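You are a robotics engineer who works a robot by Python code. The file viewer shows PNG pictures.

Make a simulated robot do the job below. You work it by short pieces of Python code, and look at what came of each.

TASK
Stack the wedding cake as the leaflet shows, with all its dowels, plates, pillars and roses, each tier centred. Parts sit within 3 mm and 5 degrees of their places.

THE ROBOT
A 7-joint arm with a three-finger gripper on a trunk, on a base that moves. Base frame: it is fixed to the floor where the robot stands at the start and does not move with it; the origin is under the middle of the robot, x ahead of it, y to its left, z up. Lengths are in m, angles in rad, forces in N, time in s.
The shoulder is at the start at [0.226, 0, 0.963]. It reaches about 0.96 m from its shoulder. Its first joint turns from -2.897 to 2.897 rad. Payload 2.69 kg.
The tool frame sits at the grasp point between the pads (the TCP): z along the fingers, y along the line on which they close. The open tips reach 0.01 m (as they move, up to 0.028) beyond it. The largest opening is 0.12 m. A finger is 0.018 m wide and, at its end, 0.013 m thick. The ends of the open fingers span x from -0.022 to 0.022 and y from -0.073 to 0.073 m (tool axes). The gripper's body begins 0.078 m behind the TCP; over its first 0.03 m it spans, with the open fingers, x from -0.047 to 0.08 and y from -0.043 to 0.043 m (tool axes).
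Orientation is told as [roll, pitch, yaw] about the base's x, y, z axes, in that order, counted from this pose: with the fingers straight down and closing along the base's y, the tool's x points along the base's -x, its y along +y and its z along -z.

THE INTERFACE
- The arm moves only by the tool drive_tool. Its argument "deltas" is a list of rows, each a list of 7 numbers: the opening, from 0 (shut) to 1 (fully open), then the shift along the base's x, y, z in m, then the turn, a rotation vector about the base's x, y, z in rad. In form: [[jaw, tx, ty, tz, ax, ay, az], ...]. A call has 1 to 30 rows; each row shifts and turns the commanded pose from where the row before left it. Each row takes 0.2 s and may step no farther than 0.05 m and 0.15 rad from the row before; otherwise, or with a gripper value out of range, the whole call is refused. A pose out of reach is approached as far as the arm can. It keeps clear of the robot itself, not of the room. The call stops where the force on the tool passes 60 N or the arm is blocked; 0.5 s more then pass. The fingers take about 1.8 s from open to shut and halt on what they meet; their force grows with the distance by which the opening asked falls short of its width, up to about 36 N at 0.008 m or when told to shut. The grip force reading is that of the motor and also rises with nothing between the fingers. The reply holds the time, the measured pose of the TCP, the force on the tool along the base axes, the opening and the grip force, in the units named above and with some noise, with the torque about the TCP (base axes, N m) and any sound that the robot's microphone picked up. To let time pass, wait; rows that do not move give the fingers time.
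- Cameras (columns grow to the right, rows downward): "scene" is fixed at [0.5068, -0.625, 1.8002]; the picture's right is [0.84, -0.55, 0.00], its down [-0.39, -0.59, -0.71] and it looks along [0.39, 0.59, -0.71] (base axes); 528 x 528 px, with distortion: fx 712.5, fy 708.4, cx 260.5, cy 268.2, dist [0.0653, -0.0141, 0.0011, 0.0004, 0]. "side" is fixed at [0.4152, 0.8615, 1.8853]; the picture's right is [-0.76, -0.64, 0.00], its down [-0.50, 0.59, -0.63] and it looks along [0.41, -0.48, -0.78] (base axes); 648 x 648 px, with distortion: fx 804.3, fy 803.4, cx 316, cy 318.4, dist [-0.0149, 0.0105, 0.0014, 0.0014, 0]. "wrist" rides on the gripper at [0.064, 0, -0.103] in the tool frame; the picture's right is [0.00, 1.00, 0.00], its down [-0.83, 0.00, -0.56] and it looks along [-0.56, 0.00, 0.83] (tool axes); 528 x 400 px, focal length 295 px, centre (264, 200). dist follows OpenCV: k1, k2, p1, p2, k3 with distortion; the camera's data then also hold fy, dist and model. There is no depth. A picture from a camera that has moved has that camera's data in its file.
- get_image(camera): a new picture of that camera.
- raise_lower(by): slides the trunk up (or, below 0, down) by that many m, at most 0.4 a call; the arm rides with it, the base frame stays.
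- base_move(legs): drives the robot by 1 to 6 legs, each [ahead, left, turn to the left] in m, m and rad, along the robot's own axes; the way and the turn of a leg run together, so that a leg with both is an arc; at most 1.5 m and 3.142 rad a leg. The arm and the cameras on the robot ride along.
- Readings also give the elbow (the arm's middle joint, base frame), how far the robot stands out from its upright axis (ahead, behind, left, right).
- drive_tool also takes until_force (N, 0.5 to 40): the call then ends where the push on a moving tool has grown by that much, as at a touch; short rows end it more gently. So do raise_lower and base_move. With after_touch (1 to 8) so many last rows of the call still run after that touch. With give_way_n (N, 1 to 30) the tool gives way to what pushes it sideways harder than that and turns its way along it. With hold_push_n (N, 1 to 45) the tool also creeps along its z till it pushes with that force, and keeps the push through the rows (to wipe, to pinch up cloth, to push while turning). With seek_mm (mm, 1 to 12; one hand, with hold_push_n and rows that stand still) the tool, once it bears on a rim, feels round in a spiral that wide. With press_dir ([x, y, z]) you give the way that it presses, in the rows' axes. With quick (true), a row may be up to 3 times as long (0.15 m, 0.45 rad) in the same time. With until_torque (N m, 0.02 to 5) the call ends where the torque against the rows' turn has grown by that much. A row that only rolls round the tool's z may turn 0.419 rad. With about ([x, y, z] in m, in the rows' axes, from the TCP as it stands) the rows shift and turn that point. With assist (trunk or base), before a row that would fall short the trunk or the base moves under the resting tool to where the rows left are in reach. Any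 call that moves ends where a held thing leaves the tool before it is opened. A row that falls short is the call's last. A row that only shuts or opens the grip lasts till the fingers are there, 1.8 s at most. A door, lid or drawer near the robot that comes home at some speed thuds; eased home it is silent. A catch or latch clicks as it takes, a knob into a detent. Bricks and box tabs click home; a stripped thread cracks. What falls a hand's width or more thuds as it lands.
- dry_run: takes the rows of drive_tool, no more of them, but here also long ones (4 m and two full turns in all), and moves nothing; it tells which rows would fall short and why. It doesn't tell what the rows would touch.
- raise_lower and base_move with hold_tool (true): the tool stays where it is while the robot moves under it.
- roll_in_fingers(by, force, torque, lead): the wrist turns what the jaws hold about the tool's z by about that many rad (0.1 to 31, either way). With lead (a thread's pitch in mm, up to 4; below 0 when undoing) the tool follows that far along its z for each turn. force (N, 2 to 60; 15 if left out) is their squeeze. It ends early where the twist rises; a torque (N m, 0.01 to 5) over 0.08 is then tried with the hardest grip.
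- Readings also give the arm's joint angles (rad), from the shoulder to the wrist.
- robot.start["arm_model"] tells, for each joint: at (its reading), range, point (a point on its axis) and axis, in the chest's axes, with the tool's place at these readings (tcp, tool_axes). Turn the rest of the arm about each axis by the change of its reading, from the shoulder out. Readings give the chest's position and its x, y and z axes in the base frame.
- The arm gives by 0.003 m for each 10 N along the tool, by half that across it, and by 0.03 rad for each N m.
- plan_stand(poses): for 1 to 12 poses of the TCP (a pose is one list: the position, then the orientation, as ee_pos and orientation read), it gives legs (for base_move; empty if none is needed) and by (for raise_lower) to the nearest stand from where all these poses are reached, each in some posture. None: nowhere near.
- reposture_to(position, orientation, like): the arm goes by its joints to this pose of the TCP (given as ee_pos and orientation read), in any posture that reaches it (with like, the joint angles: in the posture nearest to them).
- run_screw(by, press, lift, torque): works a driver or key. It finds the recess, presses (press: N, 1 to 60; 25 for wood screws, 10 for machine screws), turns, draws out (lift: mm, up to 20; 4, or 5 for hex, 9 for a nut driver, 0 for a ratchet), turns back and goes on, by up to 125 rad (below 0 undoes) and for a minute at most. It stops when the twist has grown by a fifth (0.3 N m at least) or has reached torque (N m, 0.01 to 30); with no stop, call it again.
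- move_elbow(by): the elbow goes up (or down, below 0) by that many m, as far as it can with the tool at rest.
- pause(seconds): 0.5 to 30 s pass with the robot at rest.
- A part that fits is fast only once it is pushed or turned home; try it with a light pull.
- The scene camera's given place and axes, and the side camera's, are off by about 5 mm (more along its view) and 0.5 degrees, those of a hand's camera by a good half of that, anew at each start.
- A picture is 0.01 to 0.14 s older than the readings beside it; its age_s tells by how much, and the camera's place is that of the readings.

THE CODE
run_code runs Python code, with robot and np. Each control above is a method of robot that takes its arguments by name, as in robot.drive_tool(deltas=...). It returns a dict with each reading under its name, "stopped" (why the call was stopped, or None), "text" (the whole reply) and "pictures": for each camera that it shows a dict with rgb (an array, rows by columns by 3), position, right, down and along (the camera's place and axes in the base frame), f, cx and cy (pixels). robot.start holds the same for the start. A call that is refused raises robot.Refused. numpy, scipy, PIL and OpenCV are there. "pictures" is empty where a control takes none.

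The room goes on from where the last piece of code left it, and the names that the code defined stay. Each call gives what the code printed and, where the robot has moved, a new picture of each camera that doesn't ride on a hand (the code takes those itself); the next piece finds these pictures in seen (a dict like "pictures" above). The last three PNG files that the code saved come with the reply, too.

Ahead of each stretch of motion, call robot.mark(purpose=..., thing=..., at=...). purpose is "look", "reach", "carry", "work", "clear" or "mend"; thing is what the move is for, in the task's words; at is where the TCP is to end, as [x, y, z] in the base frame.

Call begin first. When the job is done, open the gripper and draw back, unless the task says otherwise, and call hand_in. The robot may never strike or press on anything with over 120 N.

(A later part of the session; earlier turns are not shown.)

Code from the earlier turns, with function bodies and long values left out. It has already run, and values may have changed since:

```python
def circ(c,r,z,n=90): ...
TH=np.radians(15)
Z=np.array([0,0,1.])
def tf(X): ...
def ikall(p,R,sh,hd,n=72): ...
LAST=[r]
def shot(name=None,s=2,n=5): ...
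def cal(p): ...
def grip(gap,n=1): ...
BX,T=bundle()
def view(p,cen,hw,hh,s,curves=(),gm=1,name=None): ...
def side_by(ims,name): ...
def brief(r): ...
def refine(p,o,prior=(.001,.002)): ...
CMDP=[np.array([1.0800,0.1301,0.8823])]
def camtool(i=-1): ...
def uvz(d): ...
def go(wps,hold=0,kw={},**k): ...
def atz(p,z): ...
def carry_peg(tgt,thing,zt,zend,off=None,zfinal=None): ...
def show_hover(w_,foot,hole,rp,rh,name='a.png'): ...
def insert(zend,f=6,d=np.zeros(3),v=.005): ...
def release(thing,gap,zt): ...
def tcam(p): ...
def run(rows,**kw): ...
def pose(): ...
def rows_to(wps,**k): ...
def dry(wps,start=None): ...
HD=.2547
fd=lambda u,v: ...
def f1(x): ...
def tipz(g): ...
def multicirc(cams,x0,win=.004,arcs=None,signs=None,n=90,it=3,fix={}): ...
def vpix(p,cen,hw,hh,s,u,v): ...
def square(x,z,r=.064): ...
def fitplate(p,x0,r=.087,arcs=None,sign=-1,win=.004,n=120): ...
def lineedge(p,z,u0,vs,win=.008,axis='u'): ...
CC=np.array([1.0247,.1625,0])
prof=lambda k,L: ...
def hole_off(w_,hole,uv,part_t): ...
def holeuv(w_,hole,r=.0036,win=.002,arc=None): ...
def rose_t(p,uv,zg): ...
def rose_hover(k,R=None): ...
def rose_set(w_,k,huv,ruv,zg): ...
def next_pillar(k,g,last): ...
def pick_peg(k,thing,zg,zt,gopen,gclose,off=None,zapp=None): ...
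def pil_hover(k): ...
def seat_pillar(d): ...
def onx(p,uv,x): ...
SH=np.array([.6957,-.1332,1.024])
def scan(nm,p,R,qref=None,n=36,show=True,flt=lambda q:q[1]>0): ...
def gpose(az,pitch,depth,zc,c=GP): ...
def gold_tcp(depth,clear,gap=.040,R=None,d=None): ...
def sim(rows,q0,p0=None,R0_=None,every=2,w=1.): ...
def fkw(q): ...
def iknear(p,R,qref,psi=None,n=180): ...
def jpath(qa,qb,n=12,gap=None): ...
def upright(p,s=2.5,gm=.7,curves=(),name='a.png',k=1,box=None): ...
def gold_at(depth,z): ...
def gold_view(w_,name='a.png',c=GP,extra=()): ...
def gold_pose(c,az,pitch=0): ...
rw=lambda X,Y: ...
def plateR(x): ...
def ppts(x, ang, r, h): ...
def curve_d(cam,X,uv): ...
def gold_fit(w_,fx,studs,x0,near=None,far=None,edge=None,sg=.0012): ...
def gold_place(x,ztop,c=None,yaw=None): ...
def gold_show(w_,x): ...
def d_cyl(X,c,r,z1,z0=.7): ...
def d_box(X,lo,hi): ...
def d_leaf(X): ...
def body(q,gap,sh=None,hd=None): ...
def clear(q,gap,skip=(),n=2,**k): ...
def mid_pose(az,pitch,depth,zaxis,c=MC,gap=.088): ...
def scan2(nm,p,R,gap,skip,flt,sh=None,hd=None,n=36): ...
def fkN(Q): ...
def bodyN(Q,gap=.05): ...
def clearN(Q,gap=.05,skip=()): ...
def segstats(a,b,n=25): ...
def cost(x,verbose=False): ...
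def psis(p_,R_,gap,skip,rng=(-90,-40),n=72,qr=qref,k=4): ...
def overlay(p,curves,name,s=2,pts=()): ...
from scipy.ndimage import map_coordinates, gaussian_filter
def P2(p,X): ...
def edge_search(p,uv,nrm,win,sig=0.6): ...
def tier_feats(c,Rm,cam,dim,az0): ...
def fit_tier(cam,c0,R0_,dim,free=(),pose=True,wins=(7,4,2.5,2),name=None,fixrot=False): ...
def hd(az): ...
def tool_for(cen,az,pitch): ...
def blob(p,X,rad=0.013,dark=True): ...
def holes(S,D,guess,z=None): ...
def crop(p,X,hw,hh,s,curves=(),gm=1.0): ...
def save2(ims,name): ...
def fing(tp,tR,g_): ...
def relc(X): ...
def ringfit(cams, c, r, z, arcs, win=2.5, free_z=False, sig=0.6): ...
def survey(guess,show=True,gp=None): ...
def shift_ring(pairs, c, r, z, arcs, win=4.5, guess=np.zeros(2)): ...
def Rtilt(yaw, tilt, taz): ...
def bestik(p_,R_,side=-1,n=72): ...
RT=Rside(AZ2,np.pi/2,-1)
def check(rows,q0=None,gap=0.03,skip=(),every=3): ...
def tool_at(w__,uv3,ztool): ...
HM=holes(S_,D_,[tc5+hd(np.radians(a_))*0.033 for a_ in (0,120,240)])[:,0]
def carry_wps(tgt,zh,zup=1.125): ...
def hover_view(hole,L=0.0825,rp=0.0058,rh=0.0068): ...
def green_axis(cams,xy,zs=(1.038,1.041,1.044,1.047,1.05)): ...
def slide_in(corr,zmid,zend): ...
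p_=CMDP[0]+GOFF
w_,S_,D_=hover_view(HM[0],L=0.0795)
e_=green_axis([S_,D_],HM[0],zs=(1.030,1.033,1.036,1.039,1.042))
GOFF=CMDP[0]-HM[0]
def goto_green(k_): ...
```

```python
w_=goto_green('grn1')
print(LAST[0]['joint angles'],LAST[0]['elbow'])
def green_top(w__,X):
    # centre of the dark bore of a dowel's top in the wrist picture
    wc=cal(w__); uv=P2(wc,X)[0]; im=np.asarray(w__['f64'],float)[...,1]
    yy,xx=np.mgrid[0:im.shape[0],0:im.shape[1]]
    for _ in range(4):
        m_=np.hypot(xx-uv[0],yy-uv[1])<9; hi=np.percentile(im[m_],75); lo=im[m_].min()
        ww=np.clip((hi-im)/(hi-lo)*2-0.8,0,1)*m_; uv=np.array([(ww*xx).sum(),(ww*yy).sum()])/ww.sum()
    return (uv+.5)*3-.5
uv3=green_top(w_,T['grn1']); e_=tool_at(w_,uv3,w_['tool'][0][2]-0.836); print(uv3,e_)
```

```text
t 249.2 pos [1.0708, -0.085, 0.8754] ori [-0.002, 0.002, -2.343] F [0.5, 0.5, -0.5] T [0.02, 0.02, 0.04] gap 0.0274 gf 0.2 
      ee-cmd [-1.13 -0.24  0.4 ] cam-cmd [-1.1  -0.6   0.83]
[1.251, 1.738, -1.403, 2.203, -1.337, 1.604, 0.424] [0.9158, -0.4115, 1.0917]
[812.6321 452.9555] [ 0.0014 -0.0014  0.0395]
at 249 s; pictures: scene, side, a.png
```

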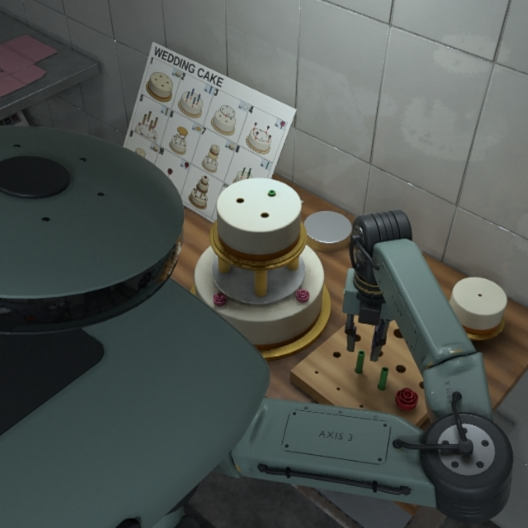

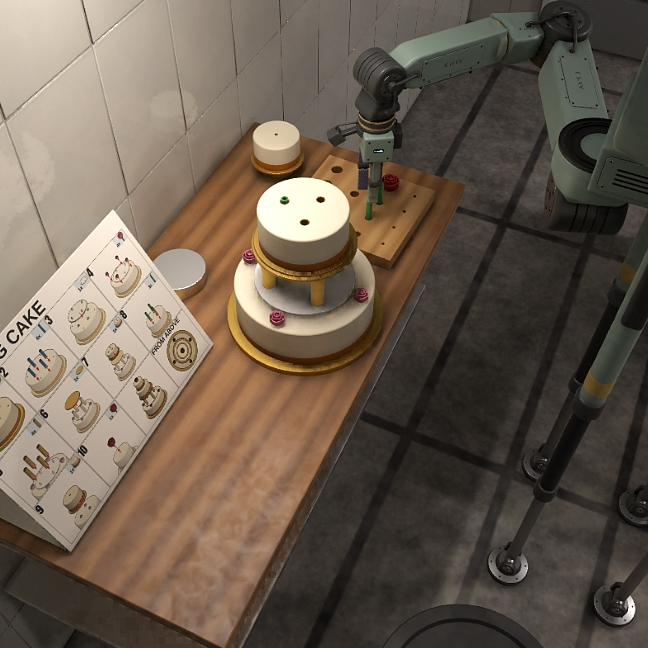

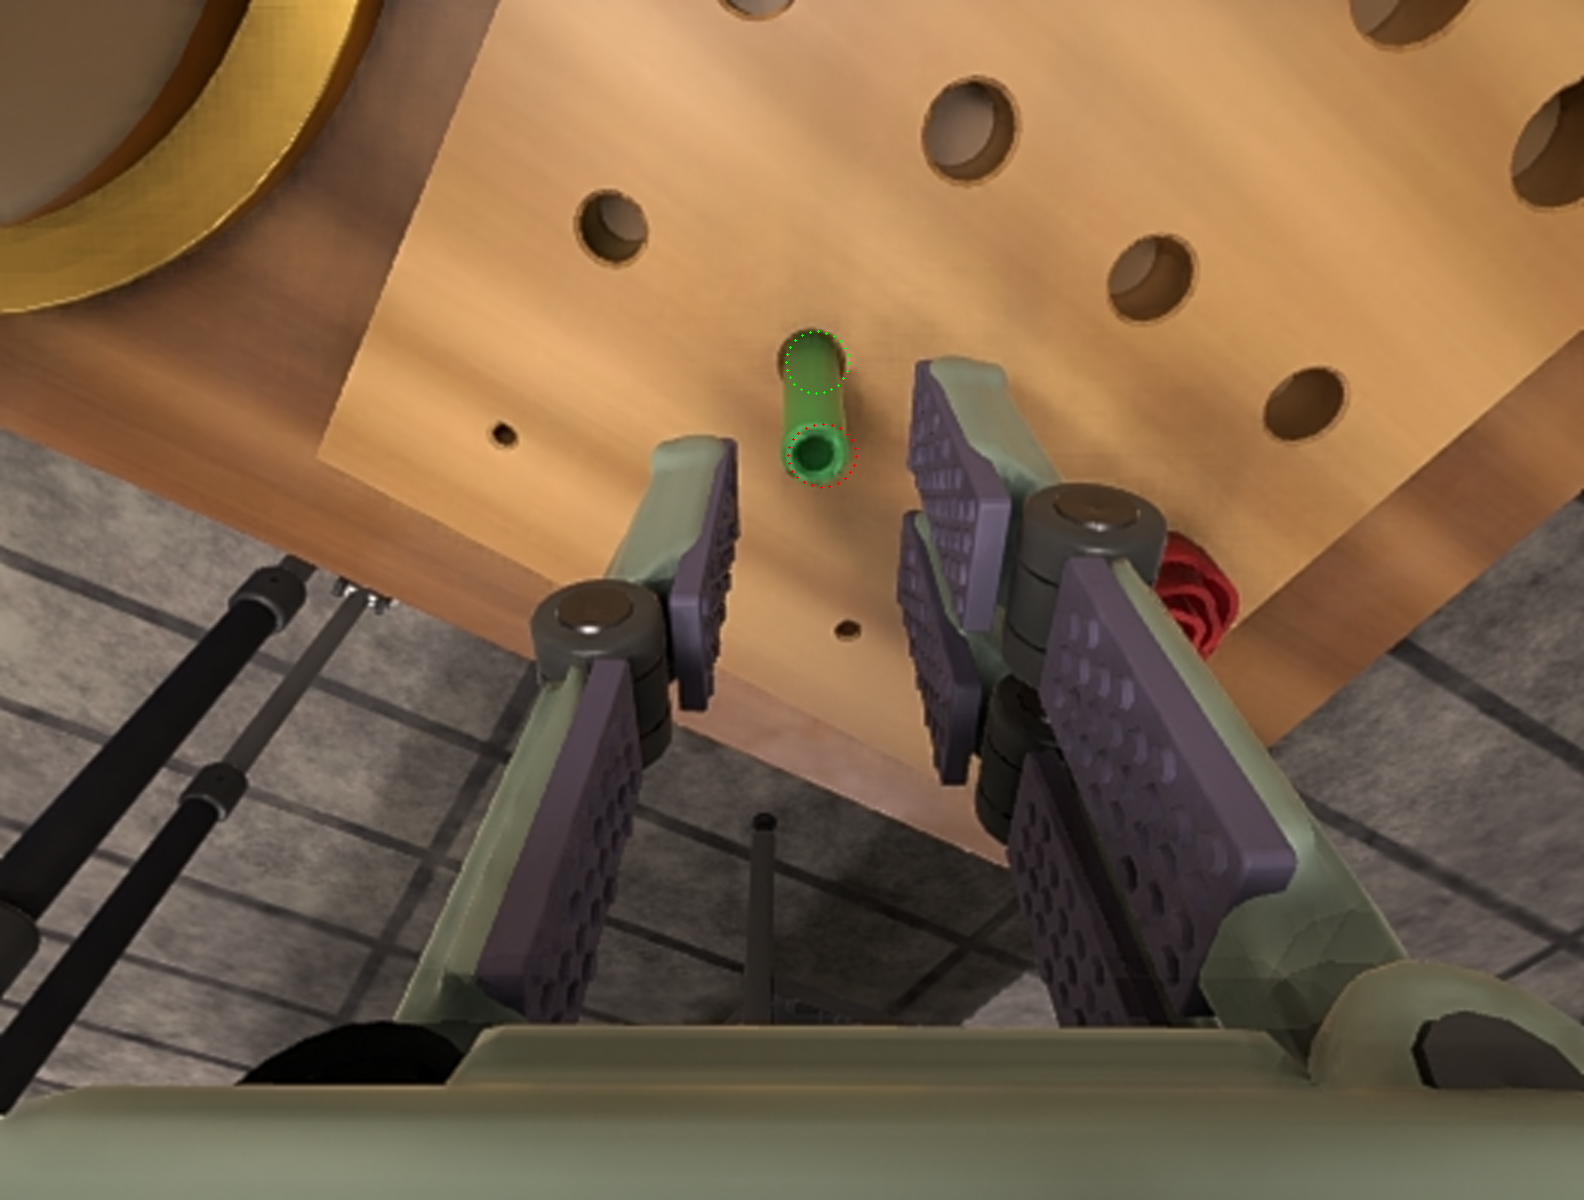

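```python
def take_green(cx,cy,hole,zg=0.8455):
    pg=atz(CMDP[0]+RT@np.array([cx,cy,0]),zg)
    go([(pg,RT,None)],v=0.014)
    grip(0.005)
    if not 0.008<LAST[0]['finger_gap']<0.012: print('grip?'); return None
    robot.mark(purpose='carry',thing='green dowel',at=[float(hole[0]),float(hole[1]),1.051])
    go(carry_wps(hole+GOFF*0.85,1.1055+(zg-0.8455),zup=1.123),v=0.035)
    print(LAST[0]['joint angles'])
    w__,S__,D__=hover_view(hole,L=0.0795)
    e__=green_axis([S__,D__],hole,zs=(1.032,1.035,1.038,1.041,1.044)); print('foot-hole world',e__*1e3,'tool',(e__@RT)*1e3)
    return e__
e_=take_green(0.0009,-0.0017,HM[1])
```

```text
t 250.4 pos [1.0715, -0.0839, 0.845] ori [-0.002, 0.002, -2.343] F [-0.3, -0.3, -0.7] T [0.0, 0.0, -0.01] gap 0.0274 gf 0.1 
      ee-cmd [ 0.66 -1.03 -0.5 ] cam-cmd [-0.35  0.38  1.3 ]
t 251.8 pos [1.0714, -0.0835, 0.8452] ori [0.0, 0.002, -2.343] F [-0.1, -1.1, 0.1] T [-0.02, -0.02, -0.02] gap 0.0092 gf 25.1 
   > mean force: [0.14, -0.05, 0.15]
      ee-cmd [ 0.5  -0.32 -0.44] cam-cmd [-0.51  1.    1.24]
t 255.9 pos [1.0029, 0.1894, 1.1057] ori [0.0, 0.002, -2.343] F [-0.3, 0.3, -0.4] T [-0.01, 0.0, 0.03] gap 0.0092 gf 23.5 
      ee-cmd [2.27 0.05 0.2 ] cam-cmd [0.93 0.98 0.37]
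[0.414, 2.091, -1.18, 1.625, -1.002, 1.878, 0.862]
  off [0.9 0.9 0.9 0.9 0.8] w [11.  11.1 11.2 11.2 11.3]
  off [-1.  -1.1 -1.  -1.  -1. ] w [11.8 11.9 11.8 11.8 11.8]
foot-hole world [1.165  0.1829 0.    ] tool [ 0.9409  0.711  -0.    ]
at 256 s; pictures: scene, side, a.png
```

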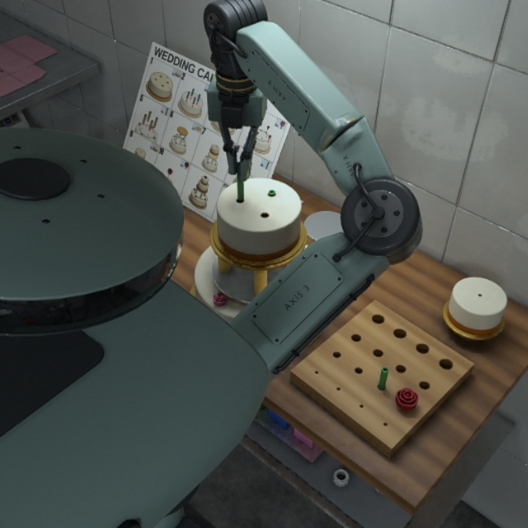

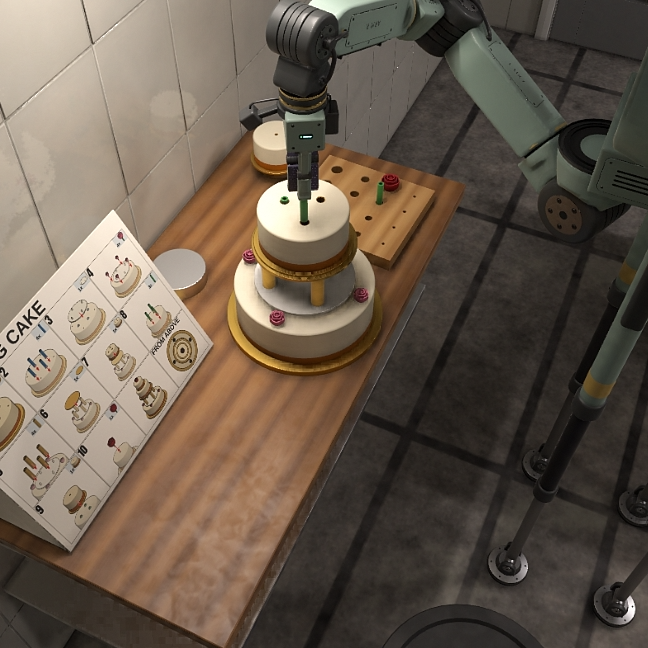

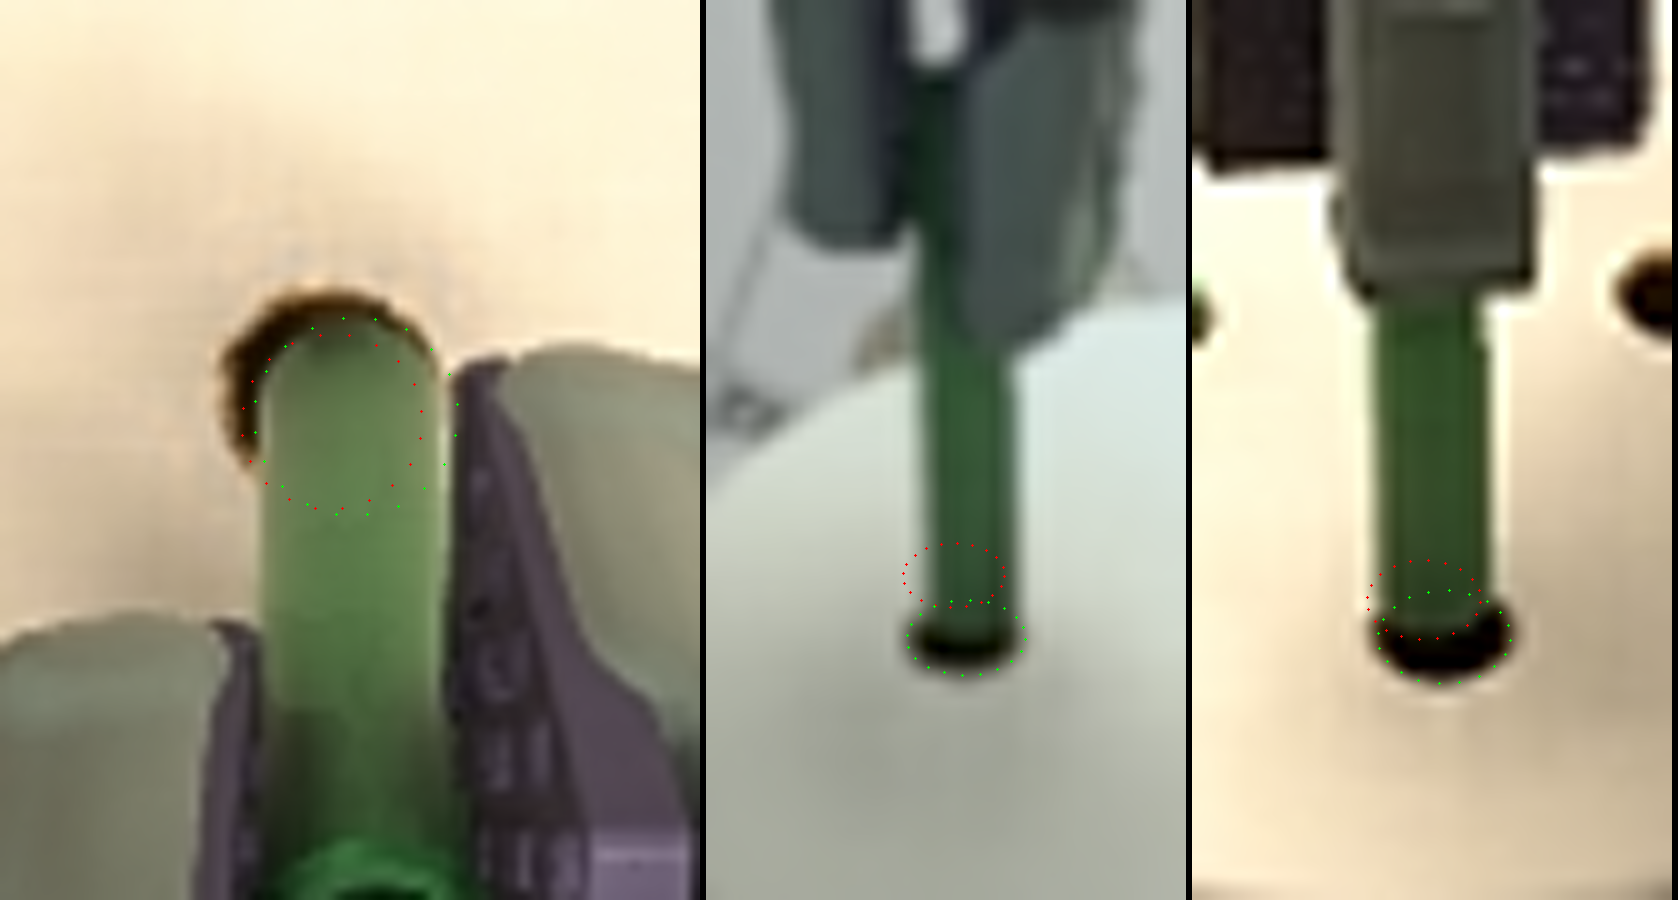

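```python
def set_green(e__,zend=1.051):
    p_=CMDP[0]-e__
    z0=CMDP[0][2]
    go([(atz(p_,z0-0.002),RT,None),(atz(p_,zend),RT,None)],kw=dict(until_force=4),v=0.005,blend=0.002,acc=0.002)
    if LAST[0]['stopped'] is not None: return False
    robot.mark(purpose='clear',thing='green dowel',at=[float(x) for x in atz(CMDP[0],1.075)])
    grip(0.028)
    shot('/tmp/b.png')
    return True
ok=set_green(RT@np.array([0.0009,0.001,0]))
print(ok)
```

```text
t 258.9 pos [1.0007, 0.189, 1.0524] ori [-0.002, 0.002, -2.341] F [0.3, 0.5, 0.3] T [-0.01, -0.01, -0.04] gap 0.0092 gf 23.4 
      ee-cmd [ 0.2  -0.44  1.4 ] cam-cmd [-1.28 -0.23  1.16]
t 259.7 pos [1.0006, 0.189, 1.0522] ori [-0.002, 0.002, -2.341] F [-0.4, 0.1, -0.3] T [0.01, -0.03, -0.01] gap 0.0277 gf 0.0 
   > mean force: [-0.08, -0.05, -0.14]
      ee-cmd [ 0.36 -0.18  0.35] cam-cmd [-1.14 -0.06  0.11]
True
at 260 s; pictures: scene, side, b.png
```

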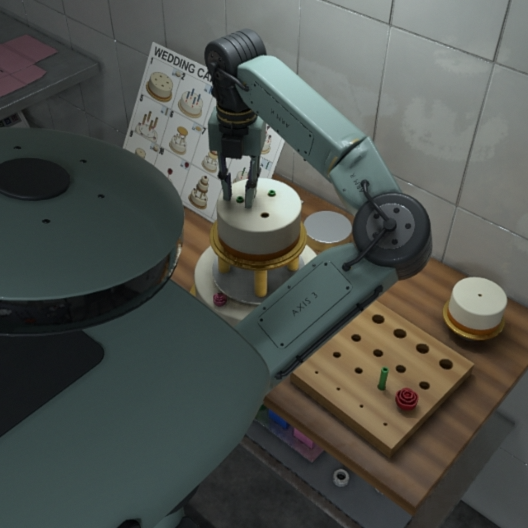

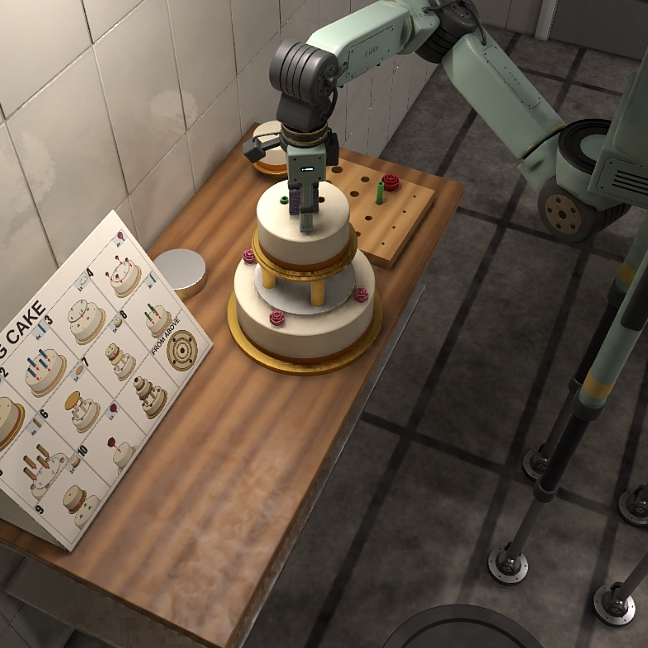

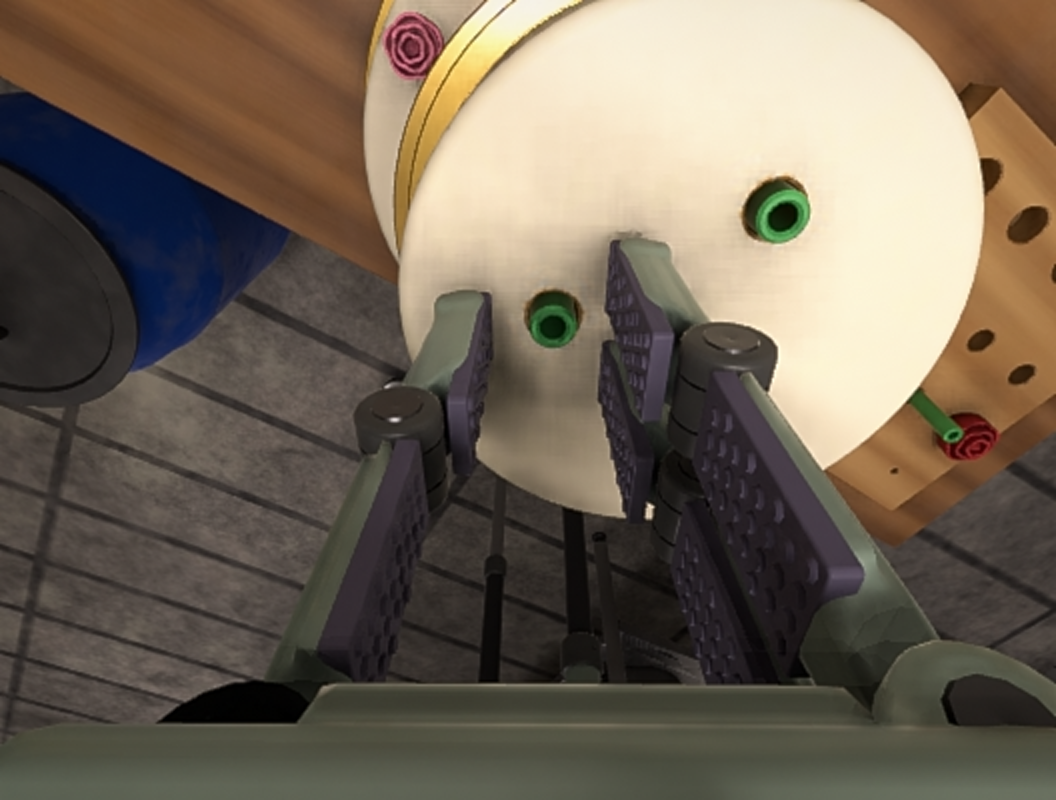

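```python
w_=goto_green('grn2')
print(LAST[0]['joint angles'],LAST[0]['elbow'])
uv3=green_top(w_,T['grn2']); e_=tool_at(w_,uv3,w_['tool'][0][2]-0.836); print(uv3,e_)
```

```text
t 263.4 pos [1.0825, -0.1347, 0.8744] ori [-0.002, 0.002, -2.341] F [0.0, 0.0, 0.9] T [0.0, 0.03, 0.03] gap 0.0277 gf 0.1 
      ee-cmd [-0.19 -1.49 -0.6 ] cam-cmd [0.19 0.18 0.94]
[1.367, 1.737, -1.407, 2.18, -1.34, 1.606, 0.284] [0.8842, -0.4362, 1.0911]
[815.7123 455.7614] [ 0.0011 -0.0008  0.039 ]
at 263 s; pictures: scene, side, a.png
```

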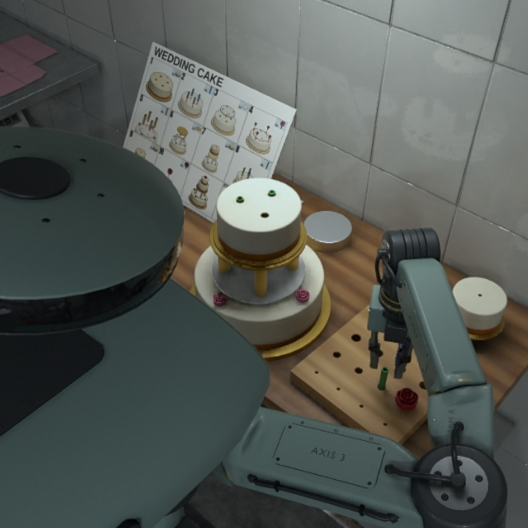

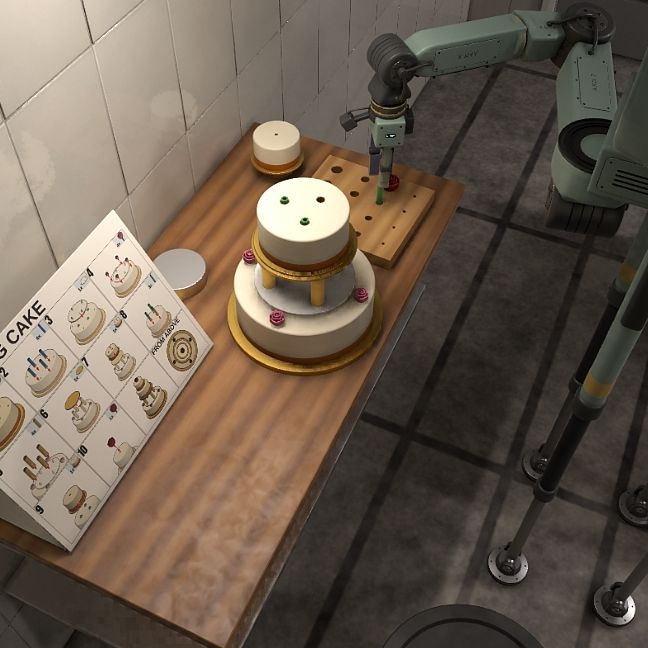

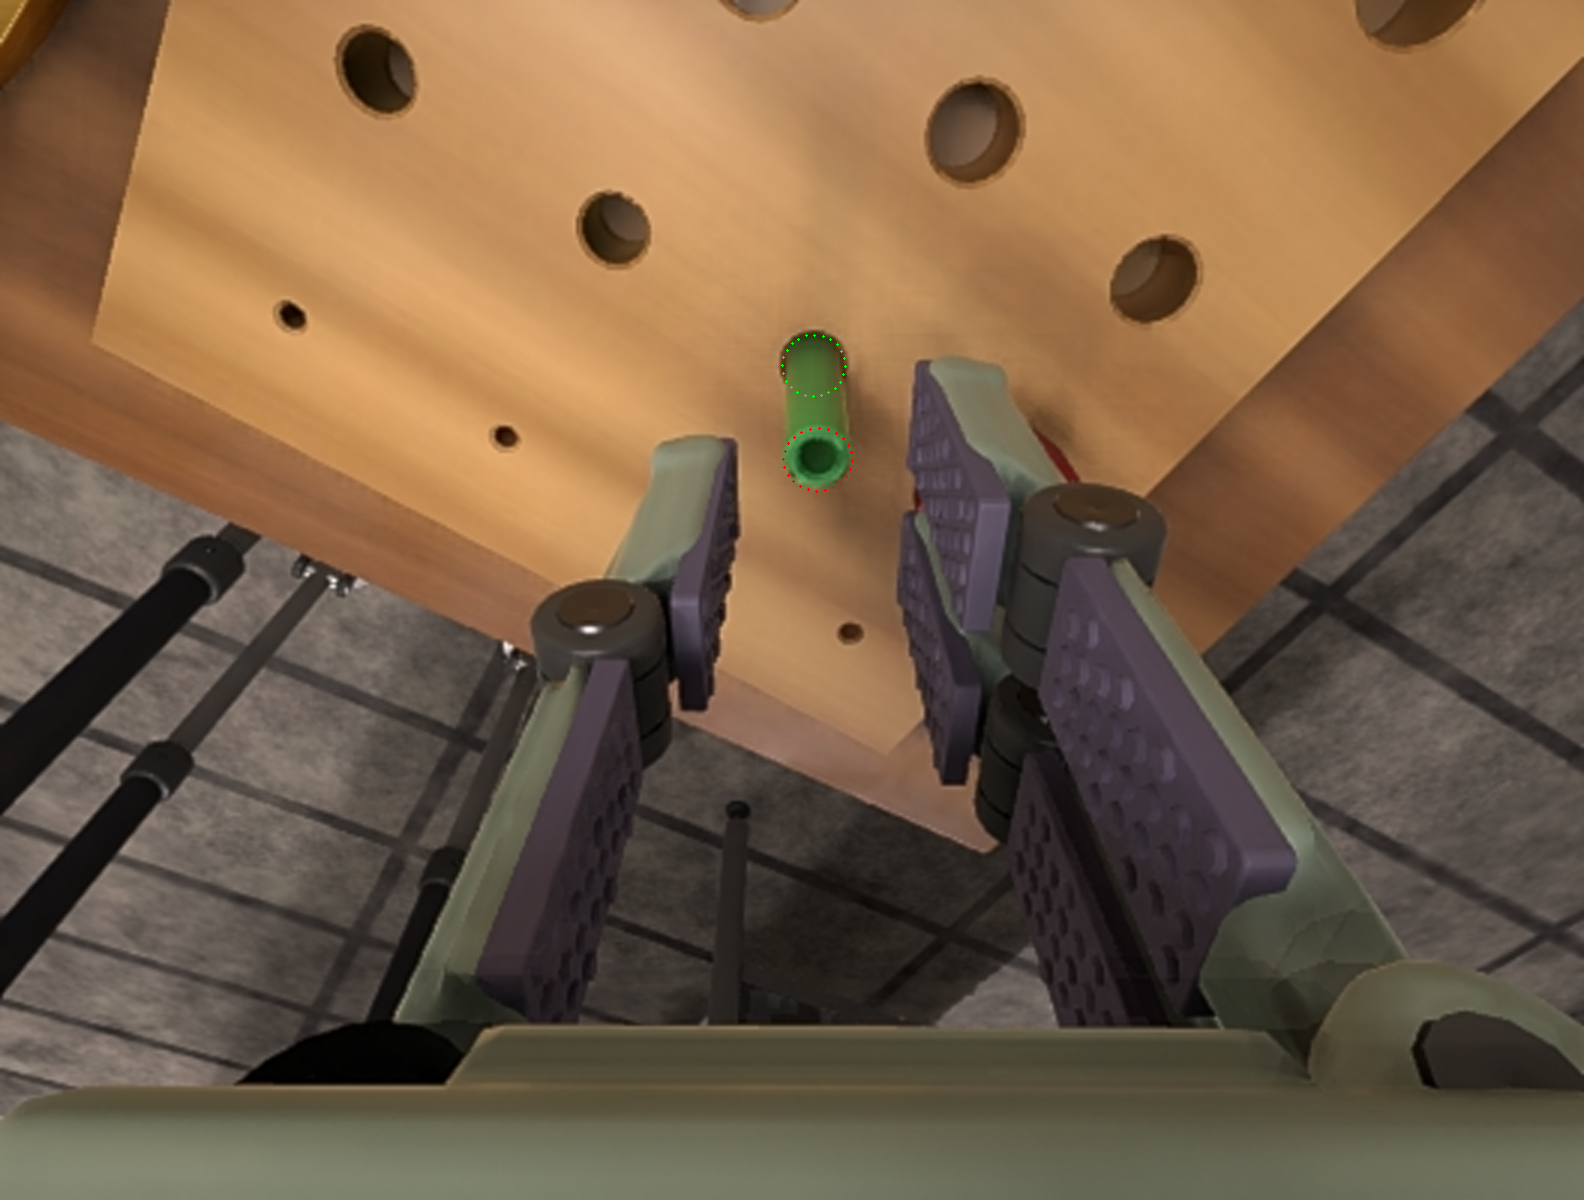

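```python
GOFF=GOFF-RT@np.array([0.0005,0.0007,0])
e_=take_green(0.0007,-0.0013,HM[2],zg=0.846)
```

```text
t 264.7 pos [1.0827, -0.1331, 0.845] ori [-0.002, 0.002, -2.341] F [-0.3, -0.5, 0.3] T [-0.02, -0.01, 0.02] gap 0.0277 gf 0.0 
      ee-cmd [ 0.51 -0.94 -1.  ] cam-cmd [-0.33  2.14  0.19]
t 265.8 pos [1.0827, -0.1331, 0.845] ori [-0.002, 0.002, -2.341] F [-0.3, -0.4, -0.4] T [-0.02, 0.02, -0.02] gap 0.0097 gf 22.8 
   > mean force: [-0.06, 0.04, 0.13]
      ee-cmd [ 0.39 -1.13 -0.66] cam-cmd [-0.43  1.95  0.52]
t 269.6 pos [1.0133, 0.1341, 1.1065] ori [0.0, 0.002, -2.341] F [0.1, 0.0, -0.1] T [0.02, 0.05, 0.02] gap 0.0097 gf 22.3 
      ee-cmd [-0.55  0.76  0.5 ] cam-cmd [-0.65  3.14  0.43]
[0.588, 2.084, -1.119, 1.724, -0.967, 1.876, 0.806]
  off [-2.4 -2.5 -2.5 -2.5 -2.5] w [11.4 11.3 11.3 11.3 11.3]
  off [0.8 0.8 0.8 0.8 0.8] w [11.5 11.4 11.4 11.4 11.4]
foot-hole world [-2.0891  1.2836  0.    ] tool [-0.5279 -2.3945  0.    ]
at 270 s; pictures: scene, side, a.png
```

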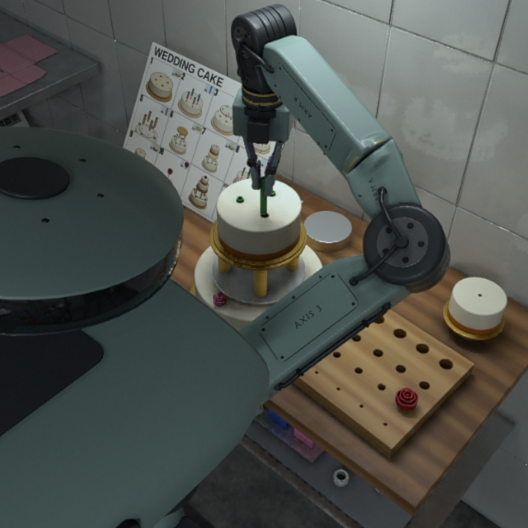

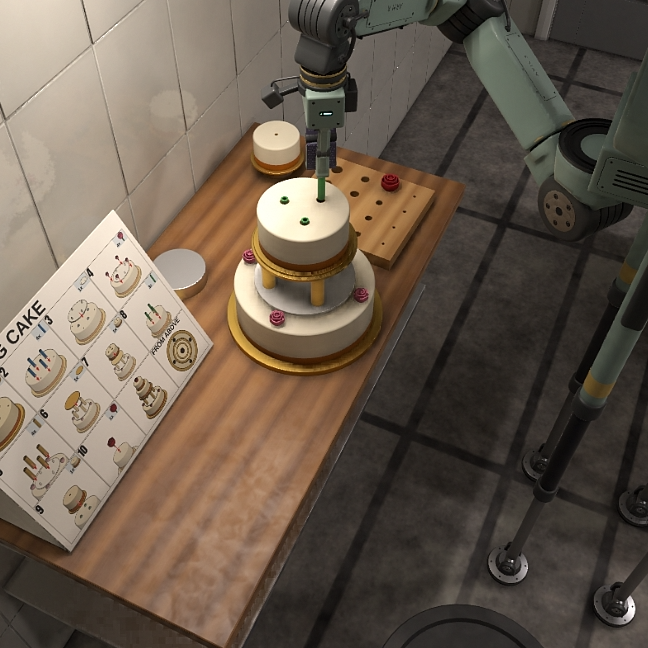

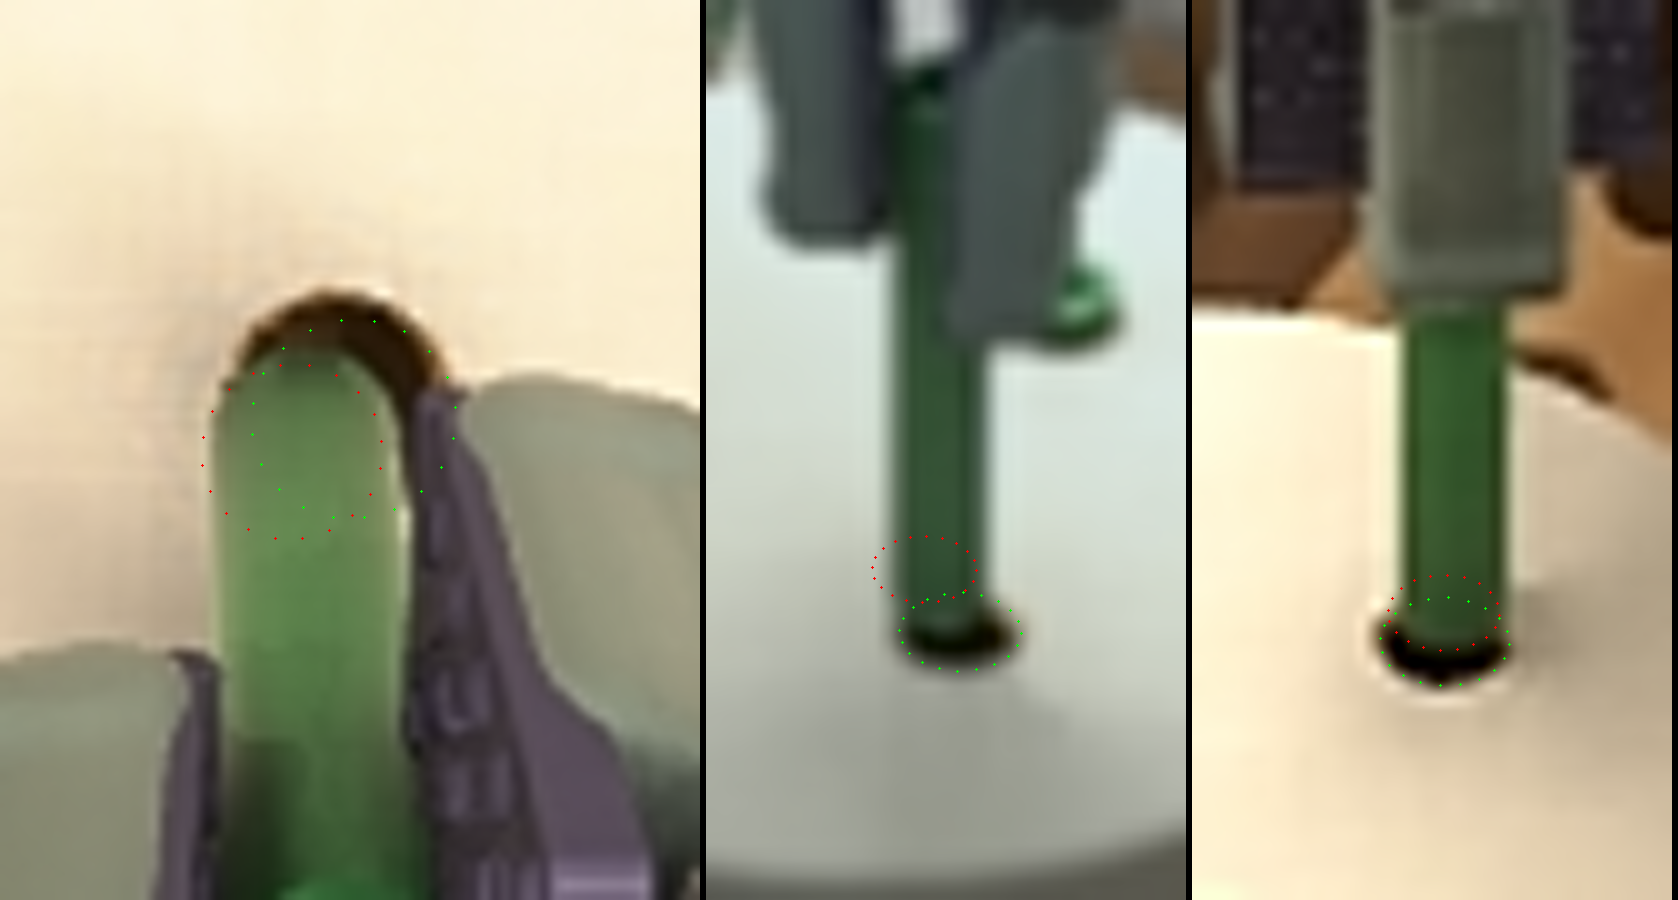

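```python
go([(atz(CMDP[0]-e_*0.95,1.1025),RT,None)],v=0.004)
w_,S_,D_=hover_view(HM[2],L=0.0795)
e_=green_axis([S_,D_],HM[2],zs=(1.030,1.033,1.036,1.039,1.042)); print('foot-hole world',e_*1e3,'tool',(e_@RT)*1e3)
if np.linalg.norm(e_)<0.0012:
    ok=set_green(e_*0.8); print(ok)
```

```text
t 270.4 pos [1.0156, 0.1322, 1.1011] ori [-0.002, 0.002, -2.343] F [-0.2, 0.0, -0.4] T [0.02, 0.0, -0.05] gap 0.0097 gf 21.8 
      ee-cmd [-0.04 -1.09 -1.4 ] cam-cmd [ 0.21 -0.49 -0.9 ]
  off [0.5 0.5 0.4 0.5 0.5] w [11.8 11.8 11.7 11.6 11.6]
  off [-0.3 -0.3 -0.2 -0.1 -0.1] w [11.7 11.5 11.3 11.5 11.5]
foot-hole world [ 0.4186 -0.2735  0.    ] tool [ 0.0941  0.4911 -0.    ]
t 273.3 pos [1.0145, 0.1326, 1.0522] ori [-0.002, 0.002, -2.341] F [-0.3, 0.0, 0.2] T [-0.01, 0.01, -0.01] gap 0.0097 gf 22.3 
      ee-cmd [-0.77 -0.17  1.2 ] cam-cmd [-0.3   0.41  0.69]
t 274.1 pos [1.0145, 0.1326, 1.0521] ori [-0.002, 0.002, -2.341] F [0.4, 0.3, -0.8] T [-0.01, 0.01, 0.04] gap 0.0277 gf 0.1 
   > mean force: [-0.04, 0.05, 0.26]
      ee-cmd [-0.39 -0.21  0.45] cam-cmd [ 0.08  0.37 -0.06]
True
at 274 s; pictures: scene, side, a.png, b.png
```

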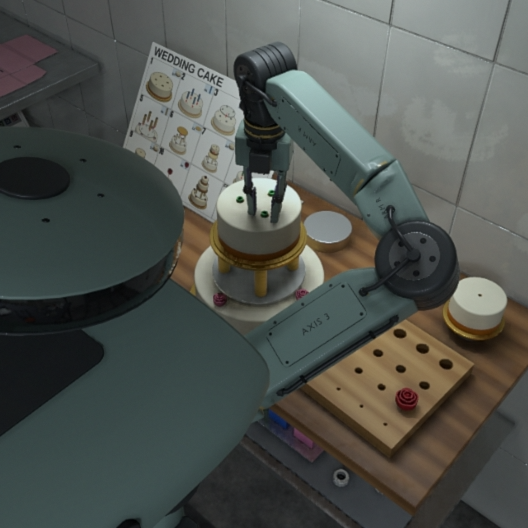

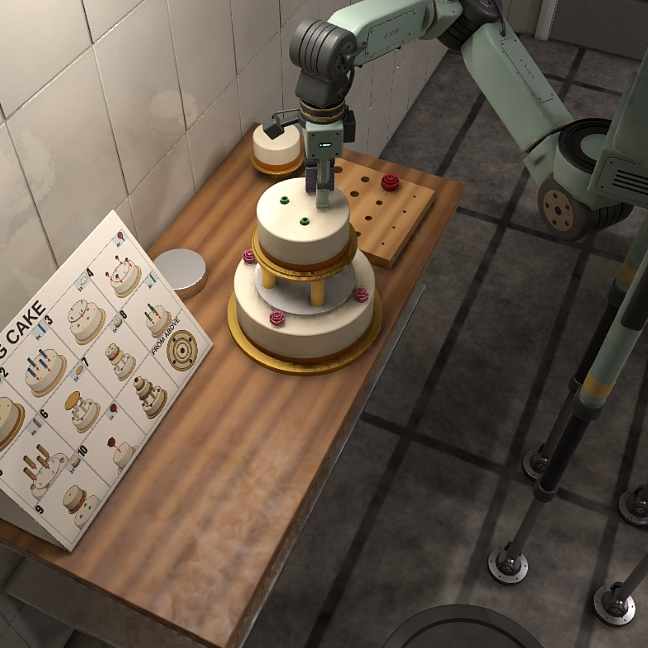

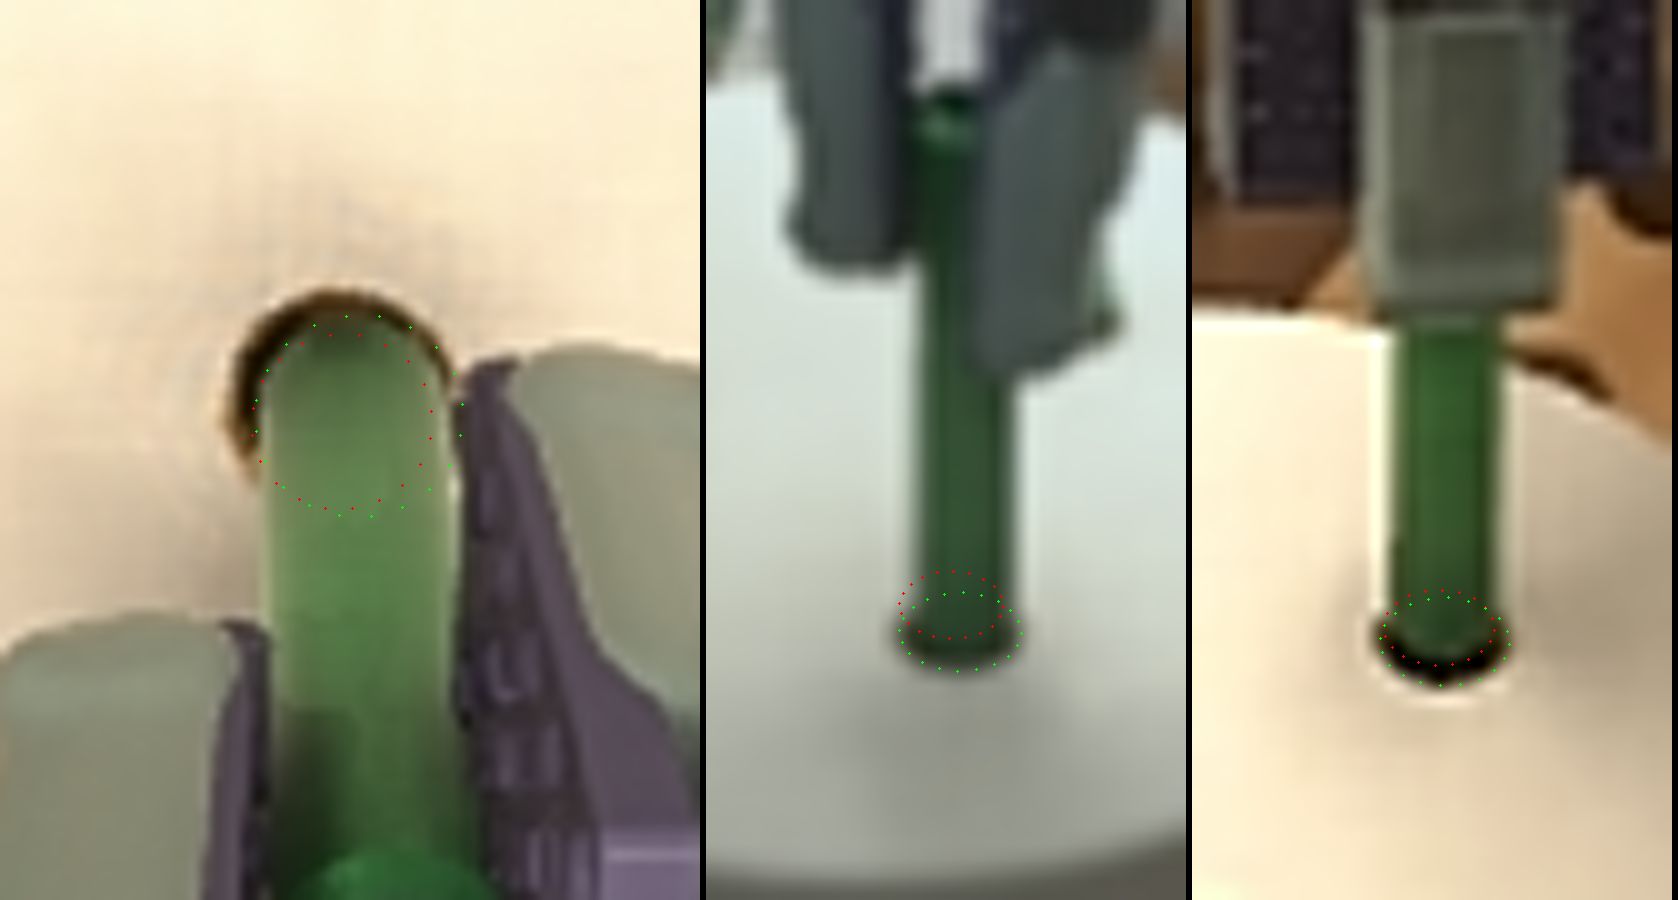

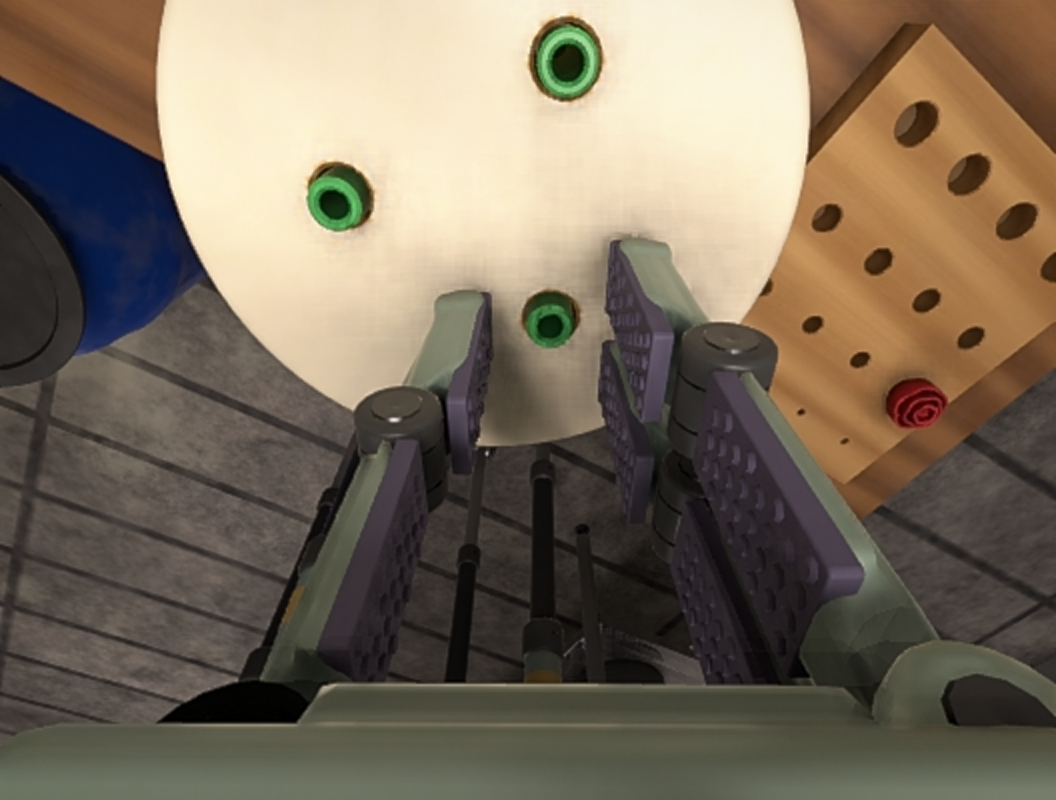

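```python
def RL(a_deg,t_deg):
    a_=np.radians(a_deg); return Rtilt(TH+np.pi+a_,np.radians(t_deg),a_)
print(np.abs(RL(31,0)-RT).max(), RL(0,20))
TP=T['top']; print(tf(TP))
def tcp_top(cen_top,R_,depth=0.024,gap=0.096): return cen_top-Z*depth-R_[:,2]*tipz(gap)
PT=np.array([CC[0],CC[1],1.0235+0.0604])
def b6(p_,R_):
    so=[s_ for s_ in ikall(p_,R_,SH,HD,72) if s_[3]<0 and abs(s_[3])<np.radians(125) and s_[1][5]>0]
    if not so: return None
    b_=max(so,key=lambda s_:s_[0]); return 'm%.2f'%b_[0],b_[1].round(2),round(np.degrees(b_[3])),clear(b_[1],0.112,skip=('toptier','upper'),n=1)
for t_ in (0,10,15,20,25):
    for a_ in (0,20):
        print(t_,a_,'pick',b6(tcp_top(TP,RL(a_,t_)),RL(a_,t_)),'| hover',b6(tcp_top(TP,RL(a_,t_))+Z*0.06,RL(a_,t_)) is not None)
    print(t_,'place',b6(tcp_top(PT,RL(31,t_))+Z*0.025,RL(31,t_)))
print([ (g_,round(tipz(g_),4)) for g_ in (0.09,0.096,0.105,0.112,0.12)])
```

```text
2.220446049250313e-16 [[ 0.9077  0.2588  0.3304]
 [ 0.2432 -0.9659  0.0885]
 [ 0.342   0.     -0.9397]]
[[ 0.2253 -0.3379  0.8484]]
0 0 pick ('m0.42', array([ 0.8 ,  1.74, -1.67,  1.19, -1.38,  1.55,  0.37]), -80, [(0.028, 'wall', 'camera')]) | hover True
0 20 pick ('m0.42', array([ 0.8 ,  1.74, -1.67,  1.19, -1.38,  1.55,  0.02]), -80, [(0.032, 'wall', 'camera')]) | hover True
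0 place ('m0.08', array([ 0.47,  2.04, -1.14,  1.64, -1.04,  1.92,  0.82]), -85, [(0.218, 'cake', 'finger')])
10 0 pick ('m0.53', array([ 0.93,  1.64, -1.51,  1.41, -1.59,  1.48,  0.48]), -90, [(0.052, 'wall', 'camera')]) | hover True
10 20 pick ('m0.53', array([ 0.94,  1.64, -1.52,  1.38, -1.53,  1.46,  0.09]), -90, [(0.054, 'wall', 'camera')]) | hover True
10 place ('m0.15', array([ 0.54,  1.97, -1.02,  1.79, -1.17,  1.86,  0.88]), -90, [(0.215, 'cake', 'finger')])
15 0 pick ('m0.55', array([ 0.99,  1.57, -1.45,  1.51, -1.71,  1.46,  0.52]), -95, [(0.064, 'wall', 'camera')]) | hover True
15 20 pick ('m0.58', array([ 1.  ,  1.57, -1.45,  1.47, -1.61,  1.43,  0.11]), -95, [(0.064, 'rack', 'finger')]) | hover True
15 place ('m0.21', array([ 0.58,  1.96, -0.99,  1.86, -1.21,  1.8 ,  0.9 ]), -90, [(0.213, 'cake', 'finger')])
20 0 pick ('m0.61', array([ 1.04,  1.56, -1.46,  1.61, -1.76,  1.39,  0.56]), -95, [(0.064, 'table', 'finger')]) | hover True
20 20 pick ('m0.61', array([ 1.05,  1.5 , -1.4 ,  1.55, -1.69,  1.4 ,  0.13]), -100, [(0.064, 'rack', 'finger')]) | hover True
20 place ('m0.22', array([ 0.63,  1.94, -0.96,  1.94, -1.26,  1.74,  0.92]), -90, [(0.211, 'cake', 'finger')])
25 0 pick ('m0.63', array([ 1.09,  1.48, -1.41,  1.69, -1.88,  1.38,  0.59]), -100, [(0.062, 'table', 'finger')]) | hover True
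25 20 pick ('m0.68', array([ 1.11,  1.48, -1.41,  1.62, -1.71,  1.3 ,  0.14]), -100, [(0.062, 'table', 'finger')]) | hover True
25 place ('m0.25', array([ 0.62,  1.87, -0.9 ,  2.01, -1.35,  1.76,  0.96]), -95, [(0.209, 'cake', 'finger')])
[(0.09, np.float64(0.021)), (0.096, np.float64(0.0193)), (0.105, np.float64(0.0164)), (0.112, np.float64(0.0137)), (0.12, np.float64(0.0101))]
at 274 s; pictures: none, as the robot has not moved
```

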